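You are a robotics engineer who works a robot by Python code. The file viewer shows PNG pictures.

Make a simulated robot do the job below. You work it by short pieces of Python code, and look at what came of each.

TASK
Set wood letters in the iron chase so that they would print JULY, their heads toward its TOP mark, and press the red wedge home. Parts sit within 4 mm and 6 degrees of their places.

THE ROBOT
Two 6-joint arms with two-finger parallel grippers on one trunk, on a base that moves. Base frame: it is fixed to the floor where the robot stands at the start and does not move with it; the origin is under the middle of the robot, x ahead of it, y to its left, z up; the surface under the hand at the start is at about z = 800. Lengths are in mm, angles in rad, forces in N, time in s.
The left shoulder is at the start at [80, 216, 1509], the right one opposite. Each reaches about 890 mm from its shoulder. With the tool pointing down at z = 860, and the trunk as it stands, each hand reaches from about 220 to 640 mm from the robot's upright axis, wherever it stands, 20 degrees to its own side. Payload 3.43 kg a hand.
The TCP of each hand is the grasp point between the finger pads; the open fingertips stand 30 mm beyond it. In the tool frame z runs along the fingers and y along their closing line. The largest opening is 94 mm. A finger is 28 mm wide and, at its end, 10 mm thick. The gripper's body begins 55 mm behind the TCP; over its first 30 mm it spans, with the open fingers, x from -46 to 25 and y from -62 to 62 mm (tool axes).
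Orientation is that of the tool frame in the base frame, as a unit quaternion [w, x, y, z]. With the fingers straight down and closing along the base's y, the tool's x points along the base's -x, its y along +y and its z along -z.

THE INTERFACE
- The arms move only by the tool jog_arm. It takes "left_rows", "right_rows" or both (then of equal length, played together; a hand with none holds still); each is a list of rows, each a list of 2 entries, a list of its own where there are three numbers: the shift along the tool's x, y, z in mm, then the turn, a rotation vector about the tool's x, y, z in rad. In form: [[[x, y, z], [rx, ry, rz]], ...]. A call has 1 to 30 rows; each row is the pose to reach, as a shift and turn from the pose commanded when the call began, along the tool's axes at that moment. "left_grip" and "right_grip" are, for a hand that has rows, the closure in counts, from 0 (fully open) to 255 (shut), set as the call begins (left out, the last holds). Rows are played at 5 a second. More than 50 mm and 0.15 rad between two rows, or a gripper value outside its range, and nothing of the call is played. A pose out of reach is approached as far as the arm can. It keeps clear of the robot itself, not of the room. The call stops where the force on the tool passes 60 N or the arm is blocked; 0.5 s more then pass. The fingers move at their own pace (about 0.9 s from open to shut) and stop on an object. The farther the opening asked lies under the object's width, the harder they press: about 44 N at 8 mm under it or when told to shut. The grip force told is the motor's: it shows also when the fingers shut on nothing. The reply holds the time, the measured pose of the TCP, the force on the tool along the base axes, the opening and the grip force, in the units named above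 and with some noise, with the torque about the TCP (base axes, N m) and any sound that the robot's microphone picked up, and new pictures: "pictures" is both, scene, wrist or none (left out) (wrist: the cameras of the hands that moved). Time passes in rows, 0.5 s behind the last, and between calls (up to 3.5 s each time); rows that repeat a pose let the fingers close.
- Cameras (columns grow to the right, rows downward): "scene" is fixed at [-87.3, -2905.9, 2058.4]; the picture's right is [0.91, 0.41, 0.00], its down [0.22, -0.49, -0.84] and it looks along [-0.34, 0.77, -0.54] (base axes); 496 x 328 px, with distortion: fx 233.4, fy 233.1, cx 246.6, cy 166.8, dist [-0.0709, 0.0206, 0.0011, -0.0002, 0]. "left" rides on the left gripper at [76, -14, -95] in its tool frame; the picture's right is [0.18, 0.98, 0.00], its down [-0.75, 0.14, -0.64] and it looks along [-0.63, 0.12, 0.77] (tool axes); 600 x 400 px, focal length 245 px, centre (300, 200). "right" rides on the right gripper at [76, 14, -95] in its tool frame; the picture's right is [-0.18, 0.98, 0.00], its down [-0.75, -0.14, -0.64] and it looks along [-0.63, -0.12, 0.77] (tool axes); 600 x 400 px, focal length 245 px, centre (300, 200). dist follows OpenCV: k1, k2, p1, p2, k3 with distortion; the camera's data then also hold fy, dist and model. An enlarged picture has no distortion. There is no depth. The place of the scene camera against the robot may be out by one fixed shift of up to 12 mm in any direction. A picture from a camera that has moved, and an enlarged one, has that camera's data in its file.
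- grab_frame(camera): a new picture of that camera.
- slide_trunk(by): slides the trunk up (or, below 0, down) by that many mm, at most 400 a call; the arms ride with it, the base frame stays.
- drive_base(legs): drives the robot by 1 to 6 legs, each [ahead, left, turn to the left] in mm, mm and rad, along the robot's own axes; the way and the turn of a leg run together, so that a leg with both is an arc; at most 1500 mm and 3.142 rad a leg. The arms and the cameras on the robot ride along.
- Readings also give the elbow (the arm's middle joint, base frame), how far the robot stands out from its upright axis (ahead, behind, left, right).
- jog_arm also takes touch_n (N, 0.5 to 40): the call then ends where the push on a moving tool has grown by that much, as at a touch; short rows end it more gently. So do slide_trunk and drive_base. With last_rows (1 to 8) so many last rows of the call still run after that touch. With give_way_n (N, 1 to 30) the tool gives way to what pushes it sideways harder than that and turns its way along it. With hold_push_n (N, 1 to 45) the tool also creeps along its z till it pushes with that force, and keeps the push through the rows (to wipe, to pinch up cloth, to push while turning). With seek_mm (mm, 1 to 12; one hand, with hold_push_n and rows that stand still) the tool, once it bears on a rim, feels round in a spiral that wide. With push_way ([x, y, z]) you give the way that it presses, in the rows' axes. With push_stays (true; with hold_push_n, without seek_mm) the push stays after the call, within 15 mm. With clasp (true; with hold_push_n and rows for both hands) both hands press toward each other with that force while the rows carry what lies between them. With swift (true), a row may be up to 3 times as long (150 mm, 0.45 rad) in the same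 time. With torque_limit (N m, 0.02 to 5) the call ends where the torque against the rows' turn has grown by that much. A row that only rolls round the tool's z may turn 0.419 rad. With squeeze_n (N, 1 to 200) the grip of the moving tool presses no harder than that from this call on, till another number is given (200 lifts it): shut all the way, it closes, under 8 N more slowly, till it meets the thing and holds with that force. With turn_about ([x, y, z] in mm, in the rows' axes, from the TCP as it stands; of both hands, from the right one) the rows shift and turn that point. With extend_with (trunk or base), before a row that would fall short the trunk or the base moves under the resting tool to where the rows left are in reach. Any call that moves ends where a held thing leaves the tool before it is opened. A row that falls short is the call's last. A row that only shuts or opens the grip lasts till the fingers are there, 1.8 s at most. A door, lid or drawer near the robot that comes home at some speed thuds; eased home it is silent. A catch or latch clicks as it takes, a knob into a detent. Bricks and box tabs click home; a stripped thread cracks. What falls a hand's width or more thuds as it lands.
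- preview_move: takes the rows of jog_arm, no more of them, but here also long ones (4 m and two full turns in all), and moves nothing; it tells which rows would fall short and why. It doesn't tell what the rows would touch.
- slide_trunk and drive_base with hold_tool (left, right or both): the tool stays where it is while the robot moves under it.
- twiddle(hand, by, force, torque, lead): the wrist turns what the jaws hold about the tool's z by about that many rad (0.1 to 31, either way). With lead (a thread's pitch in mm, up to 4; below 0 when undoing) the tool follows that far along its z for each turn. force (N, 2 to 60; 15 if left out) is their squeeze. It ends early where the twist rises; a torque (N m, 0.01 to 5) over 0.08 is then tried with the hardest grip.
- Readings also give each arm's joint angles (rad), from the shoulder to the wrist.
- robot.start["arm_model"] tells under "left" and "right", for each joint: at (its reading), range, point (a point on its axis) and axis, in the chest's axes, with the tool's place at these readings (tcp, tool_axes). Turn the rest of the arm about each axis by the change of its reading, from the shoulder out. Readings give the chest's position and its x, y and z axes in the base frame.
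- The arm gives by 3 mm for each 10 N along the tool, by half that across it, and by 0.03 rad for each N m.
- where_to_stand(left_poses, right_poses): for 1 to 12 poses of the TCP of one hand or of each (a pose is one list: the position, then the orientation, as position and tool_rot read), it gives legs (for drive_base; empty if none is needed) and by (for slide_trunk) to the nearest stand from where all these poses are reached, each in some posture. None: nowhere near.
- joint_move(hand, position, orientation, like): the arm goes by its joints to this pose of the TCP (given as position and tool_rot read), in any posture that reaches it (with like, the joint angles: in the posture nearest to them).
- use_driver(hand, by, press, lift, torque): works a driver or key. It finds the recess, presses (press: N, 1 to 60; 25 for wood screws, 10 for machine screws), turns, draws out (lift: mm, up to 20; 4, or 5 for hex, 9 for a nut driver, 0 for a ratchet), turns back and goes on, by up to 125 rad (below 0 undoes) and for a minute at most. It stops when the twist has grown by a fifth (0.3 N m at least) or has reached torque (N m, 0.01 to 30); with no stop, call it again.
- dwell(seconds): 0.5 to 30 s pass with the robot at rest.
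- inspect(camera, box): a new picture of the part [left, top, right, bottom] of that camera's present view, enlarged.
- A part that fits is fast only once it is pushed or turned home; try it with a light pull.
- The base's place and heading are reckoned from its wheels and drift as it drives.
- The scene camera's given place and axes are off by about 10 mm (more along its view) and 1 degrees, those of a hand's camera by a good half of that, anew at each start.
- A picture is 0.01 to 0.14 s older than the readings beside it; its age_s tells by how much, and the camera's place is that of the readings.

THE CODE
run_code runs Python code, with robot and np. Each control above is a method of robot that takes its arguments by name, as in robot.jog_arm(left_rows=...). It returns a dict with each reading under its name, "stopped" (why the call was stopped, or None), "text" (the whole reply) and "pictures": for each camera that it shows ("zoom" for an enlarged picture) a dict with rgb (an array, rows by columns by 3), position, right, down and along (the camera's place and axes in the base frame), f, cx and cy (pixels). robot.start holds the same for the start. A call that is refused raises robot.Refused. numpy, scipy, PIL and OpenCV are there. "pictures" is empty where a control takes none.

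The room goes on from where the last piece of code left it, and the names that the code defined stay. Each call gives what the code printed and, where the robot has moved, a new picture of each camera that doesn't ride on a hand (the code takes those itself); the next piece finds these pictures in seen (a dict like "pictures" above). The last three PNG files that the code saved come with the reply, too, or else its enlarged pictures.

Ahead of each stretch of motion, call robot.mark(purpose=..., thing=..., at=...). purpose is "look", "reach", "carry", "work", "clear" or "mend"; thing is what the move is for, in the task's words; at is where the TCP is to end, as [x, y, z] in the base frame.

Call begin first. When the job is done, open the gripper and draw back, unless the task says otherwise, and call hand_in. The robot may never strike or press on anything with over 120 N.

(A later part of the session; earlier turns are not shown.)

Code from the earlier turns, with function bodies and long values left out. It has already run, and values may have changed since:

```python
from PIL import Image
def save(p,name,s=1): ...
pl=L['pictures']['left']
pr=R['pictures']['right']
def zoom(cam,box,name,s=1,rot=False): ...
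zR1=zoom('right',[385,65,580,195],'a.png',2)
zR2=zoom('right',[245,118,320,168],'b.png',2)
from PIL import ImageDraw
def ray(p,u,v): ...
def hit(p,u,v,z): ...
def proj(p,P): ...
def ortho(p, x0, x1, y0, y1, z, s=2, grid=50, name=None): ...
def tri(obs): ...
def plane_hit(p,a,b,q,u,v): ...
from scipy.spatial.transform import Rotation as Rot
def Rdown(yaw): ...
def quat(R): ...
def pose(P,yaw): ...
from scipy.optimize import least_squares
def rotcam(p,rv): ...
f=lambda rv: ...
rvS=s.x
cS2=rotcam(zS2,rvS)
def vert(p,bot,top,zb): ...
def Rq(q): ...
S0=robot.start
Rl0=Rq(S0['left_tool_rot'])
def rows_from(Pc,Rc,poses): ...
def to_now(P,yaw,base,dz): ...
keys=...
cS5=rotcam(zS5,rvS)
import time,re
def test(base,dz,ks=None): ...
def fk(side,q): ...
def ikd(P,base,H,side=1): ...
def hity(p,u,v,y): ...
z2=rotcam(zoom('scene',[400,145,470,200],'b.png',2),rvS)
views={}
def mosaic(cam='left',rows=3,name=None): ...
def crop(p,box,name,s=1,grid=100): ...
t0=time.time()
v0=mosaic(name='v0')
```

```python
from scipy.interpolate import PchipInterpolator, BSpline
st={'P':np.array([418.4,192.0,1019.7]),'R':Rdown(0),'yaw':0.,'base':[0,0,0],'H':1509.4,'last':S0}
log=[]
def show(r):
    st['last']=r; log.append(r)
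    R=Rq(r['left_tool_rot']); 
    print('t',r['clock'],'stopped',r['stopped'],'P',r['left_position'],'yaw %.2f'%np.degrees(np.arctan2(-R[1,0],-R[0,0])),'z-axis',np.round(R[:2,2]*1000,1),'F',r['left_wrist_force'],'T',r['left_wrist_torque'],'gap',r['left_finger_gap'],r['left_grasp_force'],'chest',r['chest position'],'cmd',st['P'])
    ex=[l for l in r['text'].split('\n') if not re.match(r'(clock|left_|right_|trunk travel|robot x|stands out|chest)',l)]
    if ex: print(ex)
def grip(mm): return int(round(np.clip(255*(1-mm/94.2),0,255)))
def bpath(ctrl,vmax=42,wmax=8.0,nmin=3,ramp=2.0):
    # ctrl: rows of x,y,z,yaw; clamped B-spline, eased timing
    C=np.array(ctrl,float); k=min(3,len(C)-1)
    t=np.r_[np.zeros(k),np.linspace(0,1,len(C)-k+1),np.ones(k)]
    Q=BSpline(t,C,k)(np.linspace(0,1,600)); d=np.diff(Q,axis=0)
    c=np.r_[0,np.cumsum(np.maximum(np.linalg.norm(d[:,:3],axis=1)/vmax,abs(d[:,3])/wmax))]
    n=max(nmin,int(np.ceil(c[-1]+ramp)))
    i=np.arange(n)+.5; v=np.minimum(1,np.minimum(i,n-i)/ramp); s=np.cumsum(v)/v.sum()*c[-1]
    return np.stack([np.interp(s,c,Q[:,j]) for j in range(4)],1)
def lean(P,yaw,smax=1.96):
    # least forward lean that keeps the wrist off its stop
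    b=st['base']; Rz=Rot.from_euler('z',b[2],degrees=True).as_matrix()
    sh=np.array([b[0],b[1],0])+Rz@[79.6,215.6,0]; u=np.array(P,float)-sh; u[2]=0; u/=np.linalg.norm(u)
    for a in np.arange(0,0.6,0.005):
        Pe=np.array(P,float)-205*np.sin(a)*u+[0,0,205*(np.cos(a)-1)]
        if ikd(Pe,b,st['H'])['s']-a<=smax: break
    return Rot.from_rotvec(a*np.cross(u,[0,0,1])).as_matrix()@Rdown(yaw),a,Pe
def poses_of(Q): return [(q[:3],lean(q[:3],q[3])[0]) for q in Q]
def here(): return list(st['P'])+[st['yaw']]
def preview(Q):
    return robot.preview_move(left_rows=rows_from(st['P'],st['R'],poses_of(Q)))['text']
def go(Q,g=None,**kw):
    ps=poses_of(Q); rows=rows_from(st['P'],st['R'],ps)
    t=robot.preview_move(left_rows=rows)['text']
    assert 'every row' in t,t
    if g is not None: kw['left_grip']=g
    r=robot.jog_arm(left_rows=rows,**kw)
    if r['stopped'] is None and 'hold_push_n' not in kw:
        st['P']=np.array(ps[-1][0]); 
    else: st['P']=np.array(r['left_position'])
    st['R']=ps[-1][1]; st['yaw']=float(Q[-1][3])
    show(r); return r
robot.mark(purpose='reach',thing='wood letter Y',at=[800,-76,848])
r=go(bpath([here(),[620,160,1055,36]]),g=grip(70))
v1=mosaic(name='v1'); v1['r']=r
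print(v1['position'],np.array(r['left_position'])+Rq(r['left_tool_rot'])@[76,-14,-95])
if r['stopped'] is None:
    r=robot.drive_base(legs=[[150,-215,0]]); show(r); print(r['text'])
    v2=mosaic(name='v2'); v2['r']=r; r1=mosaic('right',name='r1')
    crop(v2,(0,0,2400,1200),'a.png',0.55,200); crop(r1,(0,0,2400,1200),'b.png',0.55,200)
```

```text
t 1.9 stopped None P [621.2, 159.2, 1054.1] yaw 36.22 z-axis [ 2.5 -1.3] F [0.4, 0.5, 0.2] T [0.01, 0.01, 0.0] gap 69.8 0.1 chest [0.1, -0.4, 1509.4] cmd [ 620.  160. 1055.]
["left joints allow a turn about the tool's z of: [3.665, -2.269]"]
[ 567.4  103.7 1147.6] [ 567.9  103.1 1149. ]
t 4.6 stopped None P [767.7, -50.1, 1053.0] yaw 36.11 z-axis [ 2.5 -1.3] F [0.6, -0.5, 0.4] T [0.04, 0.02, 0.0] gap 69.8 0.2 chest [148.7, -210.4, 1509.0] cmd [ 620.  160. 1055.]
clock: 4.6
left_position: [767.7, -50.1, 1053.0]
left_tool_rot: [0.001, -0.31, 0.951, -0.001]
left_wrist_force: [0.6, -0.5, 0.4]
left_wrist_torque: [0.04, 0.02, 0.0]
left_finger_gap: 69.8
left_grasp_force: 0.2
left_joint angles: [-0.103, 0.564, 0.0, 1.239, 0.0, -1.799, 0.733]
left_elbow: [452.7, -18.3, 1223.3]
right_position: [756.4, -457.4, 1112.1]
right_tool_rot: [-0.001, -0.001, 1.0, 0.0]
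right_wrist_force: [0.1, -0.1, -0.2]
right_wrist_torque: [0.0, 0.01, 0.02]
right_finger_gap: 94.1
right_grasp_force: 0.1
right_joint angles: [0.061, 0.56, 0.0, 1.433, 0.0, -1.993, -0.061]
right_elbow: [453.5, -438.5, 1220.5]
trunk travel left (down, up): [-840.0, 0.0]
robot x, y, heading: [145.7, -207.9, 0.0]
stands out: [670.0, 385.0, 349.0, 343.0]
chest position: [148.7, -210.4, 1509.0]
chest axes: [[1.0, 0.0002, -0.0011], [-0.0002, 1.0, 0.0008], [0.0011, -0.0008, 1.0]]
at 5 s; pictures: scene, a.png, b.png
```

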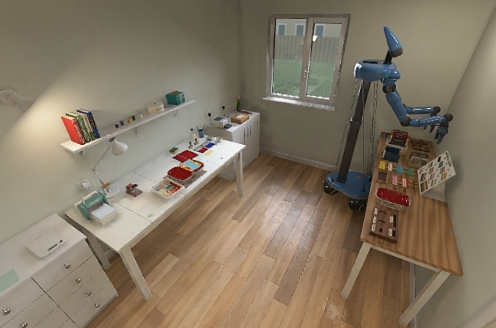

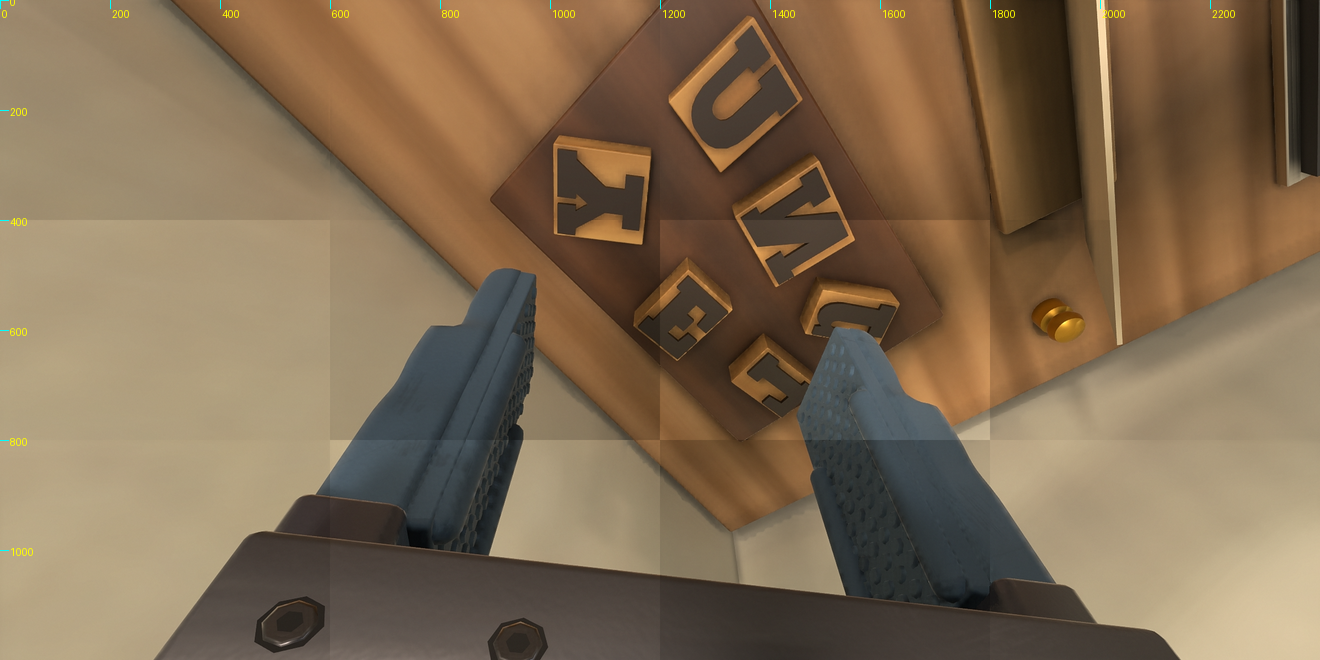

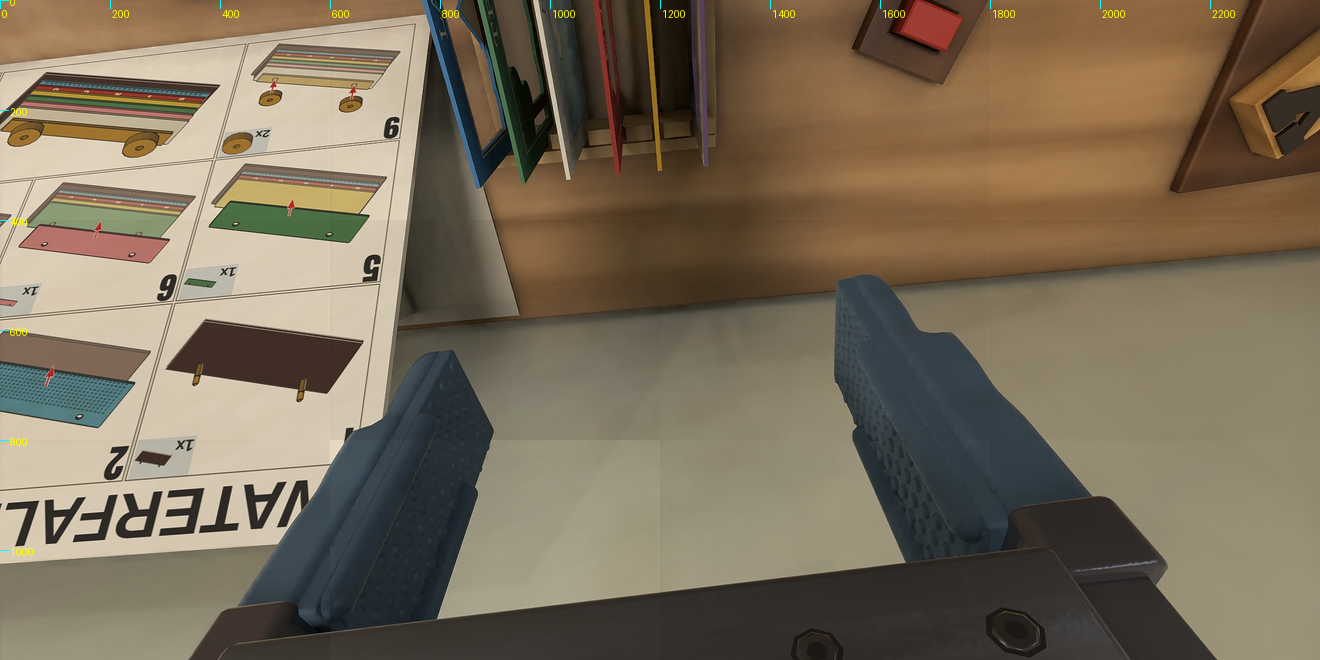

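```python
X,e=tri([(pr,255/2,425/2),(r1,480/.55,187/.55)]); print('sheet',X,e)
print('wedge top',tri([(zR2,418/2,530/2),(r1,902/.55,33/.55)]),tri([(zR2,687/2,598/2),(r1,947/.55,52/.55)]))
print('holder top',tri([(zR2,277/2,548/2),(r1,858/.55,52/.55)]),tri([(zR2,776/2,676/2),(r1,942/.55,83/.55)]))
if X[2]<940:
    r=robot.slide_trunk(by=-120); show(r); print(r['chest axes'],r['robot x, y, heading'],r['left_joint angles'])
    v3=mosaic(name='v3'); v3['r']=r
    crop(v3,(0,0,2400,1200),'a.png',0.55,200)
    print(v3['position'],np.array(r['left_position'])+Rq(r['left_tool_rot'])@[76,-14,-95])
    print(v2['position'],np.array(v2['r']['left_position'])+Rq(v2['r']['left_tool_rot'])@[76,-14,-95])
crop(r1,(1520,0,1820,200),'b.png',4)
crop(v1,(0,0,2400,1200),'c.png',0.55,200)
```

```text
sheet [ 735.6 -542.4  930.9] [0.4 0.4]
wedge top (array([ 721.4, -318. ,  840.2]), array([1.5, 1.5])) (array([ 735. , -292.2,  839.2]), array([1.4, 1.4]))
holder top (array([ 727.6, -337.1,  826.2]), array([1.2, 1.2])) (array([ 752.7, -287. ,  826.3]), array([0.6, 0.6]))
t 6.7 stopped None P [768.3, -48.9, 934.0] yaw 36.11 z-axis [ 3.1 -3.2] F [0.1, -0.9, 0.3] T [-0.02, 0.04, -0.03] gap 69.8 0.0 chest [147.2, -208.7, 1388.5] cmd [ 620.  160. 1055.]
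[[1.0, 0.0004, -0.0001], [-0.0004, 1.0, 0.0], [0.0001, 0.0, 1.0]] [145.7, -207.8, 0.0] [-0.103, 0.565, 0.0, 1.237, 0.0, -1.799, 0.733]
[ 714.6 -106.  1028.6] [ 714.9 -104.7 1029. ]
[ 714.5 -107.1 1147.7] [ 714.3 -106.1 1147.9]
at 7 s; pictures: scene, a.png, b.png, c.png
```

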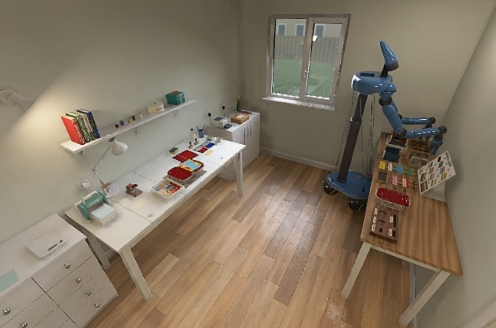

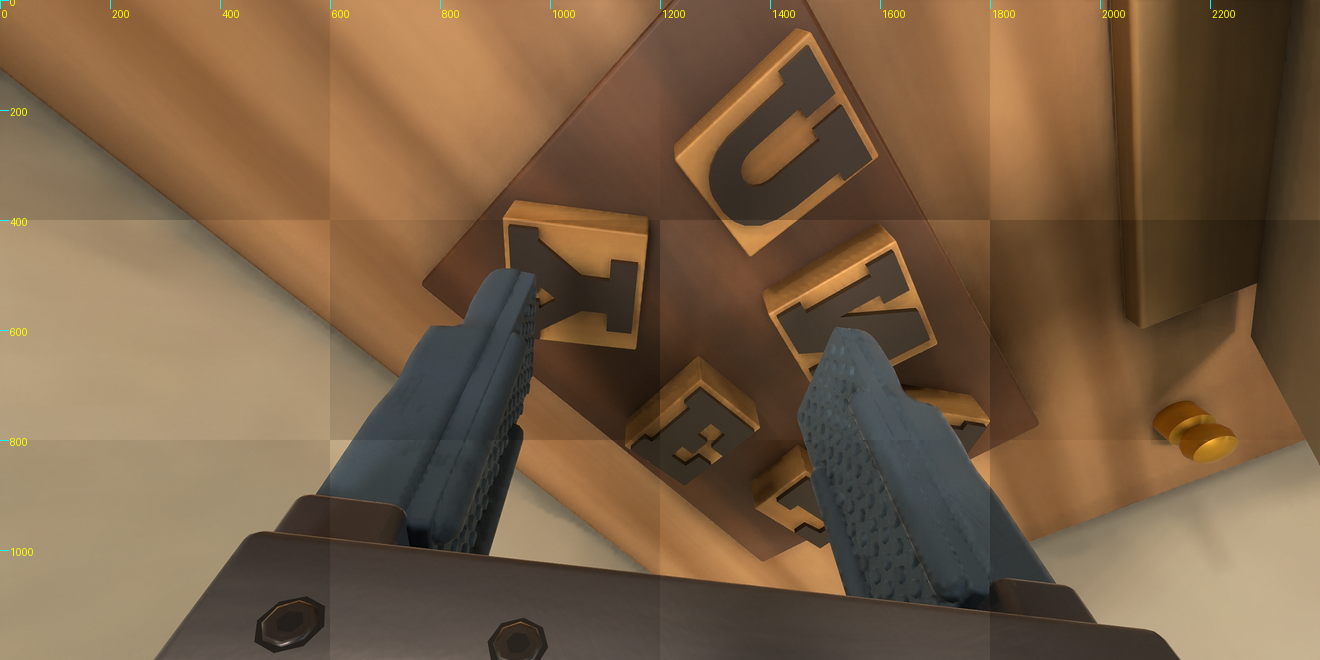

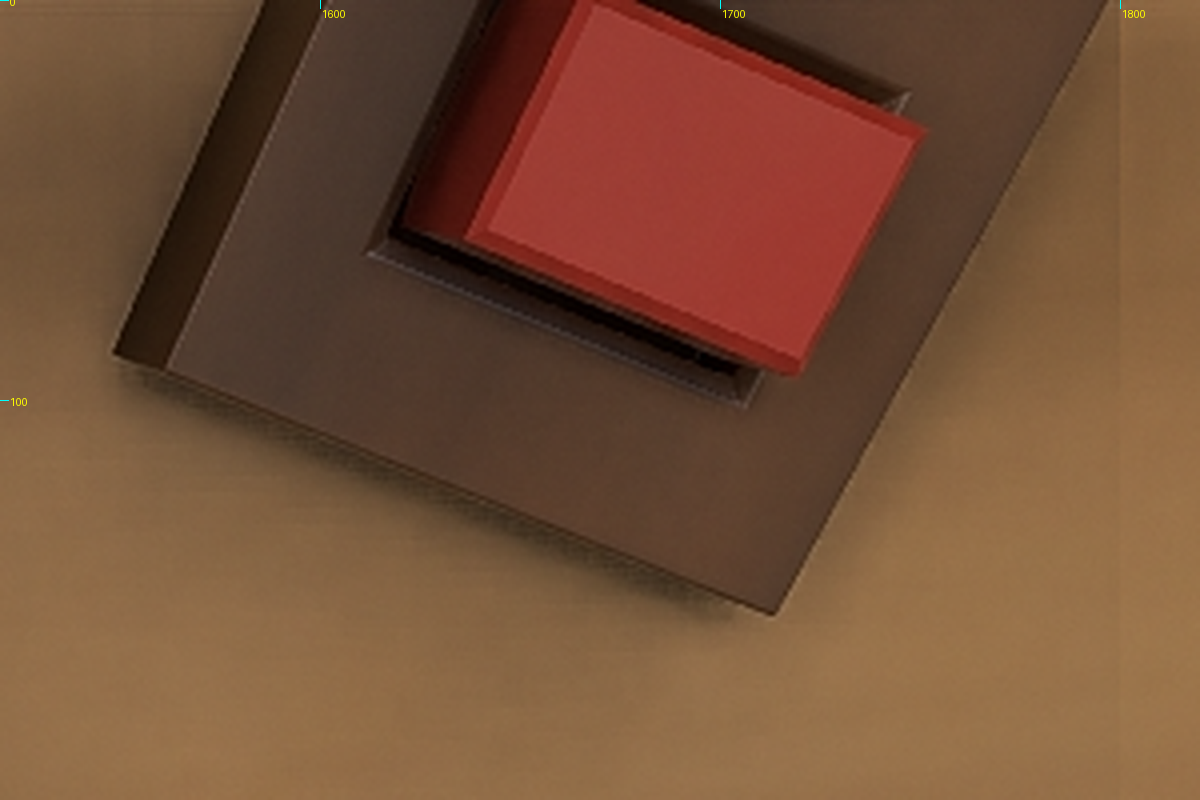

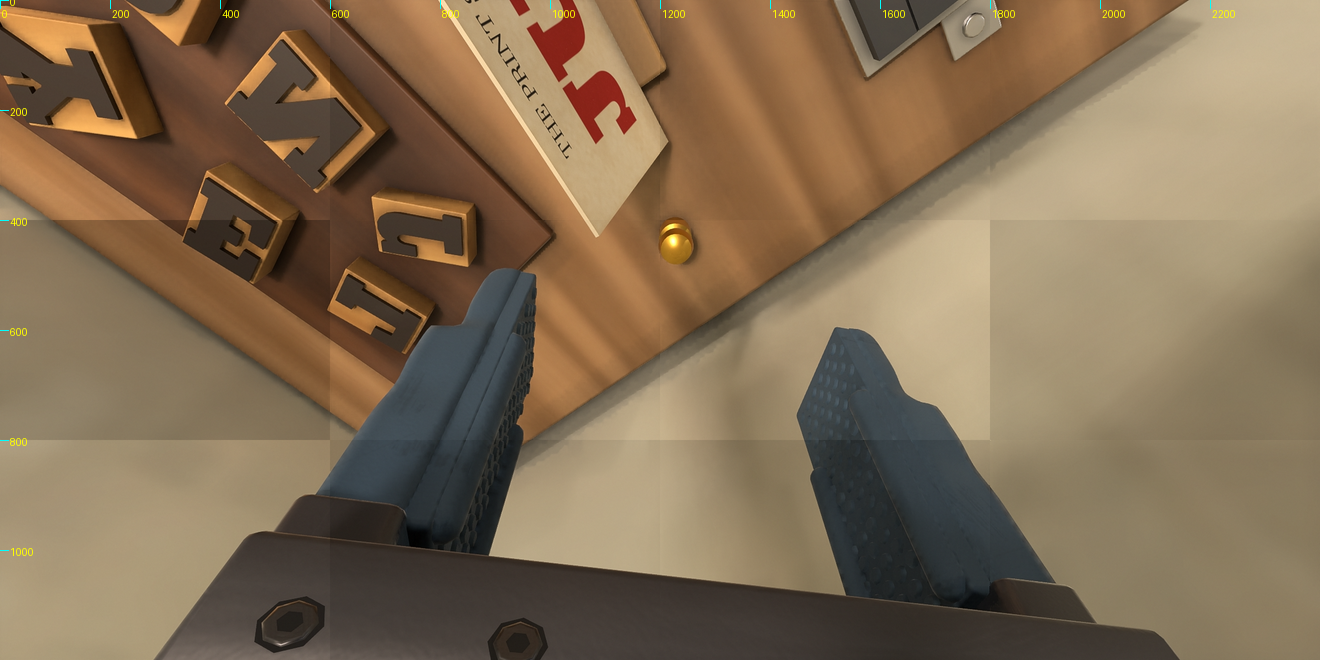

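```python
st['base']=[147.2,-208.7,0]; st['H']=1388.8
st['P']=np.array([620+147.1,160-208.3,1055-120.5])
crop(v2,(860,0,1760,820),'a.png',1.5,100)
crop(v3,(750,30,1750,900),'b.png',1.25,100)
crop(v1,(200,0,1250,700),'c.png',1.25,100)
```

```text
at 7 s; pictures: a.png, b.png, c.png
```

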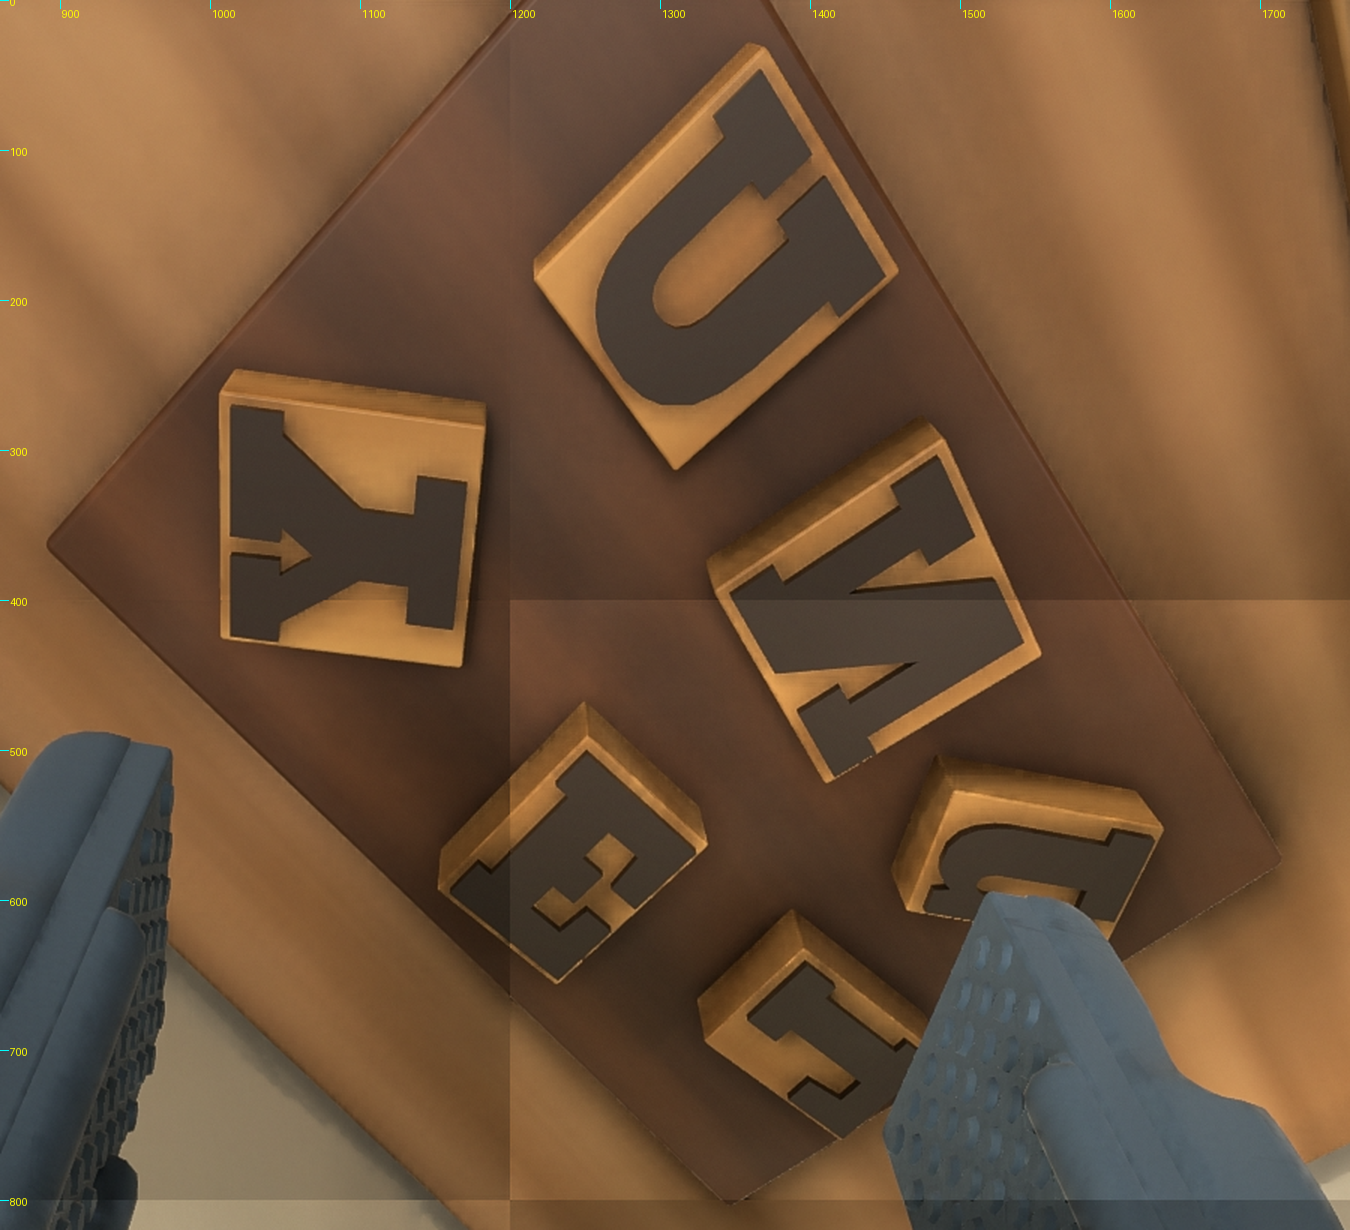

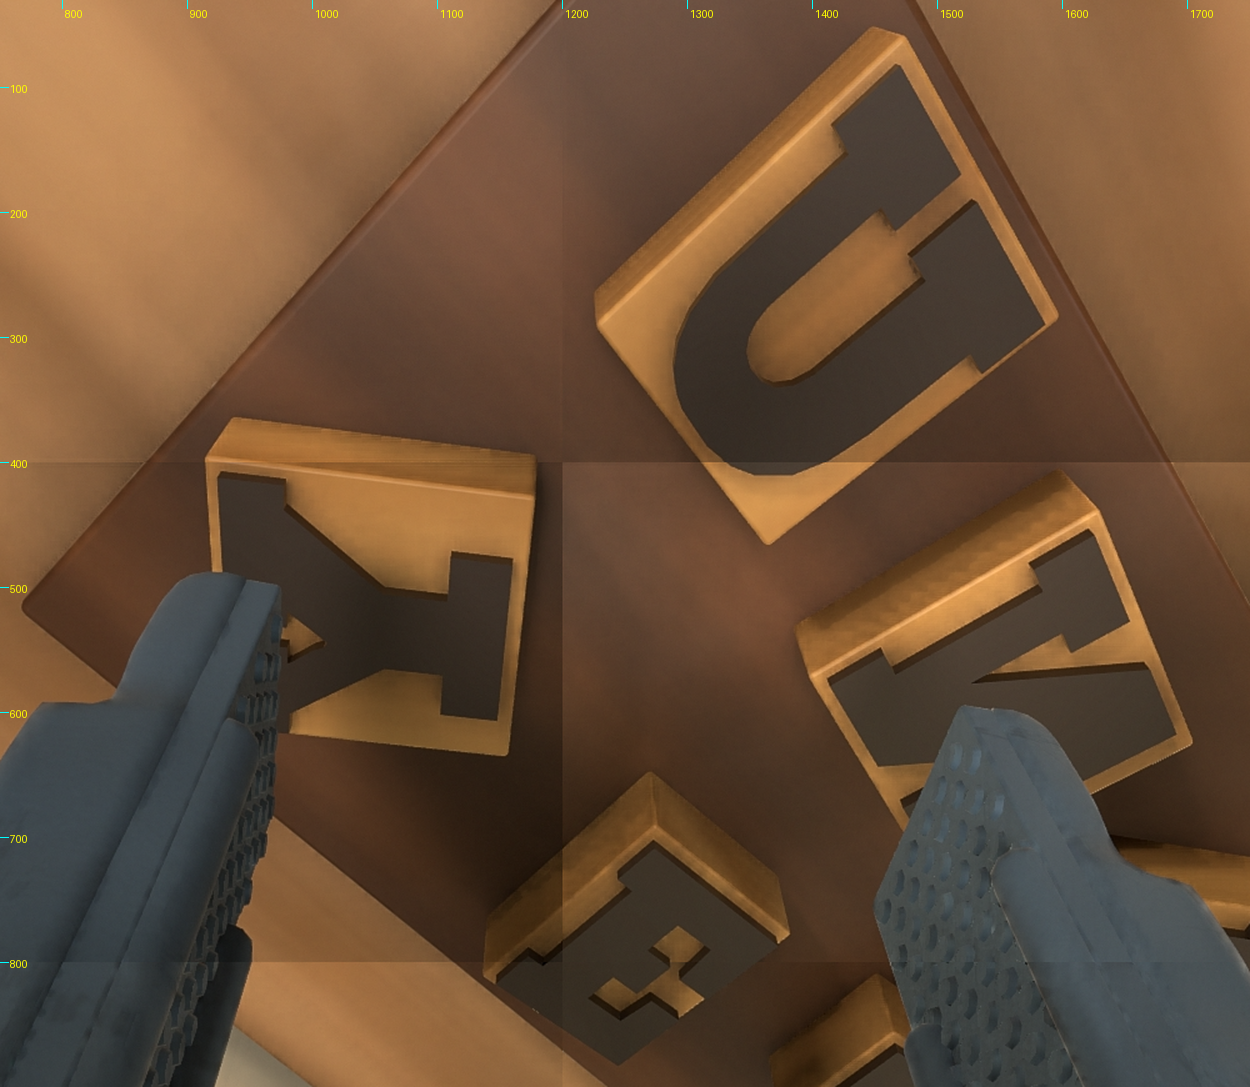

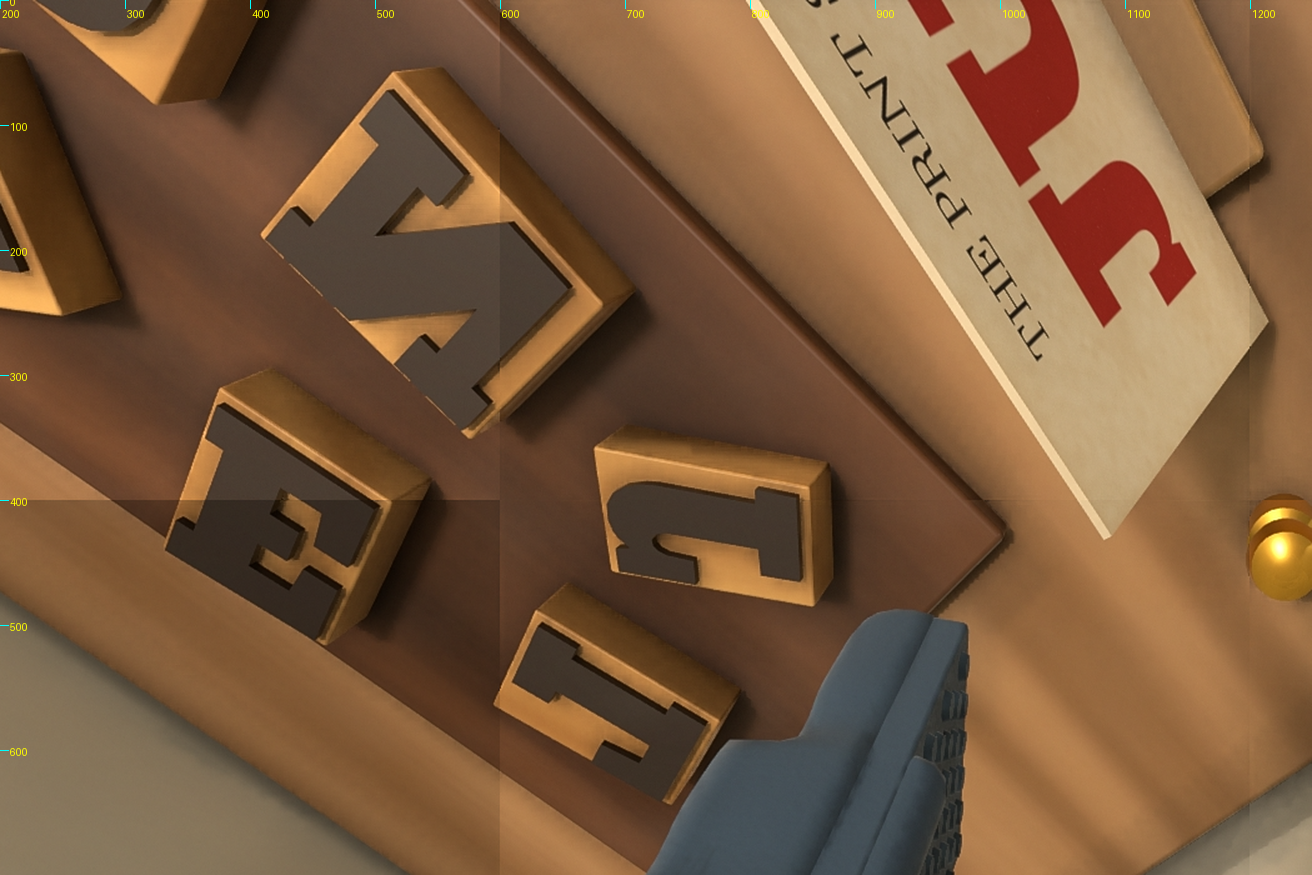

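```python
def sheet(items,name,half=40,s=5,cols=4):
    n=len(items); W=2*half*s; rows=-(-n//cols); S=Image.new('RGB',(W*cols,W*rows))
    for i,(p,u,v) in enumerate(items):
        u=int(round(u)); v=int(round(v))
        im=Image.fromarray(p['rgb']).crop((u-half,v-half,u+half,v+half)).resize((W,W),Image.BICUBIC)
        im=im.point(lambda x:255*(x/255)**0.7)
        d=ImageDraw.Draw(im); c=W//2
        d.line([(c-6,c),(c+6,c)],fill=(255,0,0)); d.line([(c,c-6),(c,c+6)],fill=(255,0,0)); d.text((3,3),f'{u},{v}',fill=(255,255,0))
        S.paste(im,((i%cols)*W,(i//cols)*W))
    S.save(name)
sheet([(v0,877,481),(v0,880,668),(v0,1603,609),(v0,1524,767),(v1,975,499),(v1,968,690),(v1,1518,594),(v1,1449,755)],'a.png',half=30)
obsL=[]
def addL(view,org,s,D):
    for k,(top,bot) in D.items():
        for c,pts in ((1,top),(0,bot)):
            for u,v in pts: obsL.append([view,k,c,np.array([org[0]+u/s,org[1]+v/s]),None])
views['zR1']=zR1
addL('v2',(860,0),1.5,{'Y':([(219,391),(486,427),(461,667),(220,637)],[(236,368),(487,404)]),'U':([(764,48),(899,271),(675,470),(534,276)],[(749,42),(533,260)]),
'N':([(944,439),(1042,655),(828,783),(717,593)],[(923,416),(706,560)]),'E':([(587,738),(708,845),(557,984),(438,888)],[(585,701),(699,806),(440,851)]),
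'J':([(954,789),(1164,828),(907,910)],[(937,755),(1138,792),(892,871)]),'L':([(805,948),(705,1041)],[(793,909),(697,999)])})
addL('v3',(750,30),1.25,{'Y':([(206,457),(535,496),(507,756)],[(233,417),(536,455)]),'U':([(904,36),(1059,317),(767,545),(597,325)],[(873,26),(594,291)]),
'N':([(1099,510),(1193,743),(810,677)],[(1061,469),(795,627)]),'E':([(655,826),(790,935),(483,975)],[(650,771),(778,877),(486,916)])})
addL('v1',(200,0),1.25,{'N':([(393,72),(602,303),(470,438),(260,235)],[(442,67),(635,290)]),'E':([(219,389),(390,501),(326,645)],[(273,368),(432,480)]),
'J':([(594,447),(816,476),(814,606),(611,571)],[(624,427),(830,463),(833,580)]),'L':([(537,611),(721,722),(671,804),(494,704)],[(568,583),(740,690)]),
'U':([(158,104)],[(219,97)]),'Y':([(62,315)],[(121,298)])})
addL('zR1',(0,0),2,{'U':([(214,262),(395,236),(349,427),(184,449)],[(188,236),(358,210),(160,414)]),'N':([(507,250),(717,242),(432,439)],[(476,224),(672,218),(402,405)]),
'J':([(734,347),(957,202),(992,285),(776,423)],[(692,319),(903,176)]),'L':([(712,508),(915,455),(690,608)],[(668,474),(866,423),(648,570)])})
par={'Y':[800,-76,-52,46],'U':[720,-59,179,42.5],'N':[733,13,172,50],'E':[815,10,5,38],'J':[738,83,127,30],'L':[802,90,-82,34.5],'h':[50],'zb':[811],'hb':[21],
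'ct':[0,0,0],'cr':[0,0,0],'odo':[0,0,0],'fw':[13]}
prior={'ct':[5,5,5],'cr':[.7,.7,.7],'odo':[6,6,.6]}
def lcorner(p,k,a,b,c):
    x,y,t,w=p[k]; t=np.radians(t); e=np.array([np.cos(t),np.sin(t)]); n=np.array([-e[1],e[0]])
    return np.r_[np.array([x,y])+a*e*p['h'][0]/2+b*n*w/2,p['zb'][0]+c*p['hb'][0]]
# nominal camera in tool frame
Rct=Rdown(0).T@np.stack([v0['right'],v0['down'],v0['along']],1)
cands=[Rq(v['r']['left_tool_rot']).T@np.stack([v['right'],v['down'],v['along']],1) for v in (v1,v2,v3)]+[Rl0.T@np.stack([v0['right'],v0['down'],v0['along']],1)]
Rct=Rot.from_matrix(cands).mean().as_matrix(); tct=np.array([76,-14,-95.])
print(np.round(Rct.T,4).tolist())
old={'v0','v1','zR1','r0','zR2'}
def cam(p,name):
    v=views[name]; Rw=Rot.from_matrix(np.stack([v['right'],v['down'],v['along']],1)).as_matrix(); Pw=v['position'].copy()
    if name[0]=='v':
        Rt=Rw@Rct.T; Pw=Pw+Rt@p['ct']; Rw=Rt@Rot.from_rotvec(np.radians(p['cr'])).as_matrix()@Rct
    if 'n'+name in p:
        n=p['n'+name]; Pw=Pw+n[:3]; Rw=Rot.from_rotvec(np.radians(n[3:])).as_matrix()@Rw
    if name in old:
        Rz=Rot.from_euler('z',p['odo'][2],degrees=True).as_matrix(); c=np.array([600,0,0]); Pw=Rz@(Pw-c)+c+np.r_[p['odo'][:2],0]; Rw=Rz@Rw
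    q=dict(v); q.update(position=Pw,right=Rw[:,0],down=Rw[:,1],along=Rw[:,2]); return q
def toolcam(p,rgb=None):
    Rw=Rot.from_rotvec(np.radians(p['cr'])).as_matrix()@Rct
    return dict(position=tct+p['ct'],right=Rw[:,0],down=Rw[:,1],along=Rw[:,2],f=981.4,cx=1200,cy=800,rgb=rgb)
obsF=[(94.2,1,-1,(877,481)),(94.2,1,1,(1603,609)),(94.2,-1,1,(1524,767)),(94.2,-1,-1,(880,668)),(69.8,1,-1,(975,499)),(69.8,1,1,(1518,594)),(69.8,-1,1,(1449,755))]
extra=[]
def solve(verbose=True):
    names=sorted({o[0] for o in obsL}|set(globals().get('moreviews',[])))
    for n in names:
        if 'n'+n not in par: par['n'+n]=[0]*6; prior['n'+n]=[.8,.8,.8,.1,.1,.1] if n[0]=='v' else [5,5,5,.7,.7,.7]
    for o in obsL:
        if o[4] is None:
            c=cam(par,o[0]); o[4]=min([(a,b) for a in(1,-1) for b in(1,-1)],key=lambda ab:np.linalg.norm(proj(c,lcorner(par,o[1],*ab,o[2]))-o[3]))
    ks=list(par); sz=np.cumsum([0]+[len(par[k]) for k in ks])
    un=lambda x:{k:x[sz[i]:sz[i+1]] for i,k in enumerate(ks)}
    def res(x,parts=False):
        p=un(x); C={n:cam(p,n) for n in names}; tc=toolcam(p)
        a=np.concatenate([proj(C[o[0]],lcorner(p,o[1],*o[4],o[2]))-o[3] for o in obsL])
        b=np.concatenate([proj(tc,[sx*p['fw'][0],sy*g/2,30])-uv for g,sx,sy,uv in obsF])/2
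        c=np.concatenate([p[k]/np.array(s) for k,s in prior.items()])
        e=[f(p,C) for f in extra]
        return (a,b,c,*e) if parts else np.concatenate([a,b,c]+e)
    s=least_squares(res,np.concatenate([np.array(par[k],float) for k in ks]),loss='soft_l1',f_scale=2)
    par.update(un(s.x)); sd=un(np.sqrt(np.diag(np.linalg.pinv(s.jac.T@s.jac))))
    if verbose:
        print('rms',[round(float(np.sqrt(np.mean(r**2))),2) for r in res(s.x,True)])
        for k in ks: print(k,np.round(par[k],2).tolist(),'sd',np.round(sd[k],2).tolist() if k[0]!='n' else '')
    return res(s.x,True)
rr=solve(); print(rr[1]*2)
```

```text
[[0.1838, 0.983, -0.0015], [-0.7532, 0.1399, -0.6427], [-0.6316, 0.1193, 0.7661]]
rms [1.0, 0.57, 0.67]
Y [808.79, -61.89, -50.27, 46.76] sd [0.99, 0.77, 0.21, 0.4]
U [726.62, -46.57, 177.8, 42.78] sd [0.7, 0.81, 0.19, 0.36]
N [740.11, 26.26, 171.26, 50.61] sd [0.75, 1.19, 0.2, 0.4]
E [824.58, 23.66, 4.25, 38.71] sd [1.11, 1.19, 0.22, 0.33]
J [746.23, 98.33, 126.37, 30.75] sd [0.85, 1.65, 0.26, 0.31]
L [811.48, 106.08, -82.27, 34.41] sd [1.11, 1.72, 0.3, 0.37]
h [50.53] sd [0.39]
zb [805.69] sd [2.27]
hb [19.45] sd [0.21]
ct [-9.6, -3.67, 9.56] sd [0.34, 0.37, 0.34]
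cr [-0.1, 0.02, -0.08] sd [0.11, 0.13, 0.15]
odo [-3.6, 6.68, 0.11] sd [1.69, 2.0, 0.15]
fw [13.43] sd [0.13]
nv1 [-0.09, 0.03, -0.1, -0.07, 0.07, 0.0] sd 
nv2 [-0.1, 0.27, 0.23, 0.06, -0.02, -0.02] sd 
nv3 [0.16, -0.38, -0.02, 0.02, -0.04, 0.02] sd 
nzR1 [1.0, 3.09, -4.84, 0.07, -0.94, -0.17] sd 
[-1.5  0.3  1.3  0.1  0.3 -0.4  0.1  0.1  2.7  0.2 -0.7 -0.1 -2.4 -0.3]
at 7 s; pictures: a.png
```

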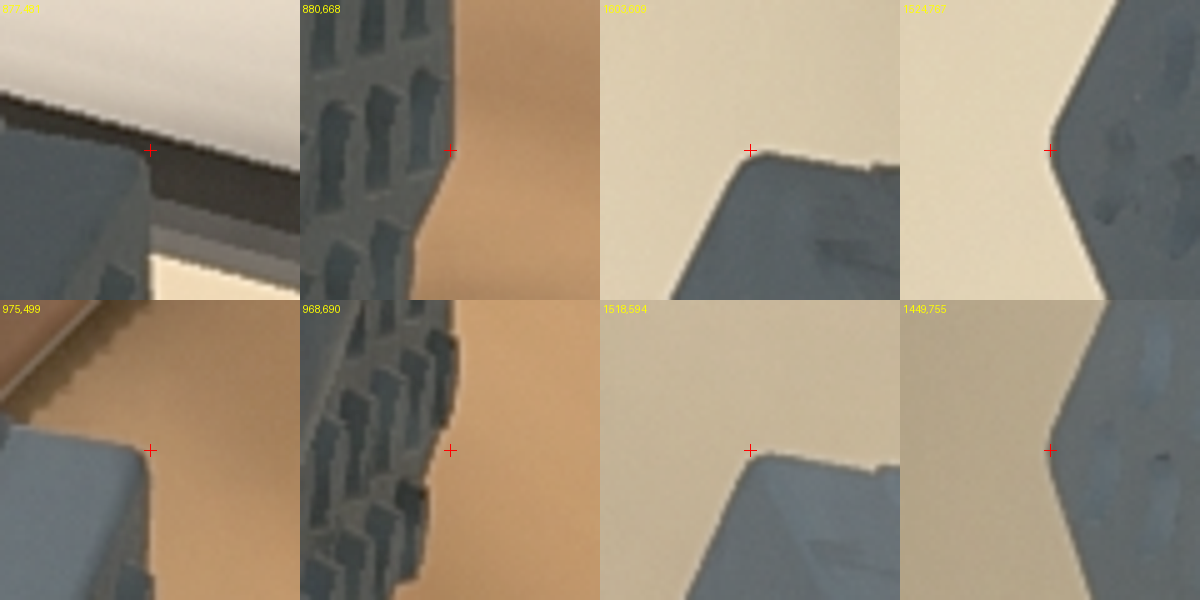

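```python
obsF=[(94.2,1,-1,(876.6,481.4)),(94.2,1,1,(1602.5,609)),(94.2,-1,1,(1523.3,766.3)),(94.2,-1,-1,(879,671)),(69.8,1,-1,(974.6,498.6)),(69.8,1,1,(1517.8,594)),(69.8,-1,1,(1447.8,754.6))]
par['fw']=[14,2.]
def solve(verbose=True,only=None):
    names=sorted({o[0] for o in obsL}|set(globals().get('moreviews',[])))
    for n in names:
        if 'n'+n not in par: par['n'+n]=[0]*6; prior['n'+n]=[.8,.8,.8,.1,.1,.1] if n[0]=='v' else [5,5,5,.7,.7,.7]
    for o in obsL:
        if o[4] is None:
            c=cam(par,o[0]); o[4]=min([(a,b) for a in(1,-1) for b in(1,-1)],key=lambda ab:np.linalg.norm(proj(c,lcorner(par,o[1],*ab,o[2]))-o[3]))
    ks=list(par); sz=np.cumsum([0]+[len(par[k]) for k in ks])
    un=lambda x:{k:x[sz[i]:sz[i+1]] for i,k in enumerate(ks)}
    def res(x,parts=False):
        p=un(x); C={n:cam(p,n) for n in names}; tc=toolcam(p)
        a=np.concatenate([proj(C[o[0]],lcorner(p,o[1],*o[4],o[2]))-o[3] for o in obsL])
        b=np.concatenate([proj(tc,[sx*p['fw'][0],sy*(g+p['fw'][1])/2,30])-uv for g,sx,sy,uv in obsF]+[[(p['fw'][0]-14)/.15]])/1.5
        c=np.concatenate([p[k]/np.array(s) for k,s in prior.items()])
        e=[f(p,C) for f in extra]
        return (a,b,c,*e) if parts else np.concatenate([a,b,c]+e)
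    s=least_squares(res,np.concatenate([np.array(par[k],float) for k in ks]),loss='soft_l1',f_scale=2,max_nfev=25)
    par.update(un(s.x)); sd=un(np.sqrt(np.diag(np.linalg.pinv(s.jac.T@s.jac))))
    if verbose:
        print('rms',[round(float(np.sqrt(np.mean(r**2))),2) for r in res(s.x,True)])
        for k in only or ks: print(k,np.round(par[k],2).tolist(),'sd',np.round(sd[k],2).tolist() if k[0]!='n' else '')
    return res(s.x,True)
# chase model: origin = middle of the outer frame, a toward TOP, b to the left
par['C']=[450,110,-6]; par['Cd']=[47.5,108.5, 815,10,4, 5, 26,1.5]  # half a, half b, top z, depth, plate thickness, plate margin, inner half a, chamfer
par['Ce']=[87,-87,-75,16]  # left wall b, right wall b, lug end b, half slot
def cpt(p,name):
    A,B,zt,dp,pt,m,ia,ch=p['Cd']; bl,br,bg,hs=p['Ce']; k,sa,sb=name
    bi=bl if sb>0 else br
    a,b,z={'ot':(sa*A,sb*B,zt),'ob':(sa*A,sb*B,zt-dp),'pt':(sa*(A+m),sb*(B+m),zt-dp),'pb':(sa*(A+m),sb*(B+m),zt-dp-pt),
      'ib':(sa*ia,bi,zt-dp),'im':(sa*ia,bi,zt-ch),'it':(sa*(ia+ch),bi+sb*ch,zt),
      'gb':(sa*hs,bg,zt-dp),'gm':(sa*hs,bg,zt-ch),'gw':(sa*ia,bg,zt-dp),'sb':(sa*hs,br,zt-dp),'gr':(sa*ia,sb*B,zt-ch)}[k]
    return c2w(a,b,z,p)
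def c2w(a,b,z,p=None):
    x,y,t=(p or par)['C']; t=np.radians(t)
    return np.array([x+a*np.cos(t)-b*np.sin(t),y+a*np.sin(t)+b*np.cos(t),z])
def w2c(P):
    x,y,t=par['C']; t=np.radians(t); d=np.array(P)[:2]-[x,y]
    return np.array([d@[np.cos(t),np.sin(t)],d@[-np.sin(t),np.cos(t)],P[2]])
obsC=[]; moreviews=['v0']
def addC(view,org,s,D):
    if view not in moreviews: moreviews.append(view)
    for k,(u,v) in D.items(): obsC.append((view,k,np.array([org[0]+u/s,org[1]+v/s])))
addC('v0',(360,20),2,{('ot',-1,-1):(160,141),('ob',-1,-1):(205,134),('pt',-1,-1):(147,64),('pb',-1,-1):(185,57),('ot',1,-1):(279,872),('gb',-1,-1):(484,474),('gm',-1,-1):(455,487),('sb',-1,-1):(398,474),('sb',1,-1):(418,682),('gb',1,-1):(505,705),('gw',1,-1):(512,777)})
obsC.pop(-4)
addC('v0',(800,200),2,{('ot',-1,1):(942,299),('ob',-1,1):(938,281),('pt',-1,1):(989,252),('pb',-1,1):(986,233),('ot',1,1):(765,856),('pt',1,1):(788,863),('im',-1,1):(772,402),('ib',1,1):(691,698),('it',1,1):(697,727)})
extra[:]=[lambda p,C: np.concatenate([proj(C[v],cpt(p,k))-uv for v,k,uv in obsC])]
addC('v1',(0,0),.55,{('pt',1,1):(868,78),('ot',1,1):(877,62)})
extra.append(lambda p,C: np.array([(p['Cd'][2]-p['Cd'][3]-p['Cd'][4]-(p['zb'][0]-6))/1.5]))
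rr=solve(); print(rr[3])
c1=cam(par,'v1'); c2=cam(par,'v2')
print('card top left',tri([(c1,200+1107/1.25,539/1.25),(c2,1120/.55,344/.55)]))
```

```text
rms [1.0, 0.49, 0.58, 0.88, 0.81]
Y [807.8, -63.31, -50.36, 47.09] sd [0.98, 0.89, 0.19, 0.34]
U [725.08, -47.74, 177.7, 43.09] sd [0.81, 0.91, 0.17, 0.3]
N [738.8, 25.57, 171.16, 50.97] sd [0.85, 1.14, 0.18, 0.33]
E [823.85, 22.81, 4.15, 38.98] sd [1.06, 1.14, 0.21, 0.28]
J [745.11, 98.15, 126.25, 30.97] sd [0.91, 1.46, 0.24, 0.27]
L [810.84, 105.85, -82.4, 34.65] sd [1.07, 1.51, 0.28, 0.34]
h [50.89] sd [0.32]
zb [807.19] sd [2.1]
hb [19.6] sd [0.18]
ct [-7.36, -4.09, 5.88] sd [0.72, 0.37, 1.19]
cr [-0.14, 0.02, 0.01] sd [0.1, 0.12, 0.12]
odo [-4.0, 7.32, 0.12] sd [1.65, 1.79, 0.15]
fw [13.95, 2.76] sd [0.15, 0.87]
nv1 [-0.33, 0.82, 0.32, -0.02, 0.08, 0.0] sd 
nv2 [-0.1, 0.23, 0.34, 0.05, -0.03, -0.03] sd 
nv3 [0.17, -0.35, -0.67, 0.0, -0.04, 0.03] sd 
nzR1 [-1.71, 0.19, -0.97, 0.12, -0.94, -0.27] sd 
C [455.46, 107.45, -5.56] sd [1.62, 1.78, 0.22]
Cd [45.78, 104.63, 817.51, 9.15, 8.39, 5.55, 25.73, 0.91] sd [0.27, 0.61, 1.9, 0.32, 0.49, 0.1, 0.26, 0.3]
Ce [86.37, -86.91, -75.2, 15.57] sd [0.56, 0.56, 0.45, 0.16]
nv0 [0.3, -0.67, 0.0, -0.02, -0.01, -0.02] sd 
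[-0.  -0.3 -0.5 -0.1 -1.  -0.2  0.2  1.3  2.  -0.2  0.2 -0.2  0.2  0.2
  0.  -0.1  0.1  0.2 -0.3 -1.3  0.2 -0.2  0.3 -0.5 -0.2 -0.4 -0.9  1.2
  0.1  0.2  0.   0.7  2.1 -0.2 -0.1 -0.7 -2.2  0.9 -1.8  0.5  2.5 -0.3]
card top left (array([648.5, 155.2, 902. ]), array([0.3, 0.3]))
at 7 s; pictures: none, as the robot has not moved
```

```python
robot.mark(purpose='reach',thing='wood letter Y',at=[807.8,-63.3,849])
r=go(bpath([here(),[806.5,-63,905,39.6],[807,-63.2,872,39.6]],vmax=30),g=grip(64))
v4=mosaic(name='v4'); v4['r']=r
def overlay(name,box,out,s=1.5,letters='YULJNE',chase=False):
    c=cam(par,name); im=crop(c,box,out,s); d=ImageDraw.Draw(im)
    def dot(P,col):
        u,v=(proj(c,P)-box[:2])*s; d.ellipse([u-2,v-2,u+2,v+2],fill=col)
    for k in letters:
        for a in(1,-1):
            for b in(1,-1): dot(lcorner(par,k,a,b,1),(0,255,0)); dot(lcorner(par,k,a,b,0),(0,160,255))
    if chase:
        for a in(1,-1):
            for b in(1,-1):
                for k in('ot','ib','pt'): dot(cpt(par,(k,a,b)),(255,0,255))
    im.save(out)
overlay('v4',(800,0,1900,950),'a.png',1.2)
print(v4['position'],np.array(r['left_position'])+Rq(r['left_tool_rot'])@[76,-14,-95], r['left_joint angles'])
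```

```text
t 8.0 stopped None P [806.4, -63.5, 869.7] yaw 39.62 z-axis [1.9 0.7] F [-0.1, -0.1, 0.0] T [0.01, 0.01, 0.0] gap 64.0 0.0 chest [147.3, -208.5, 1388.4] cmd [807.  -63.2 872. ]
["left joints allow a turn about the tool's z of: [3.665, -2.094]"]
[ 757.2 -123.5  964.2] [ 756.6 -122.8  964.6] [-0.122, 0.744, 0.0, 0.717, 0.0, -1.457, 0.812]
at 8 s; pictures: scene, a.png
```

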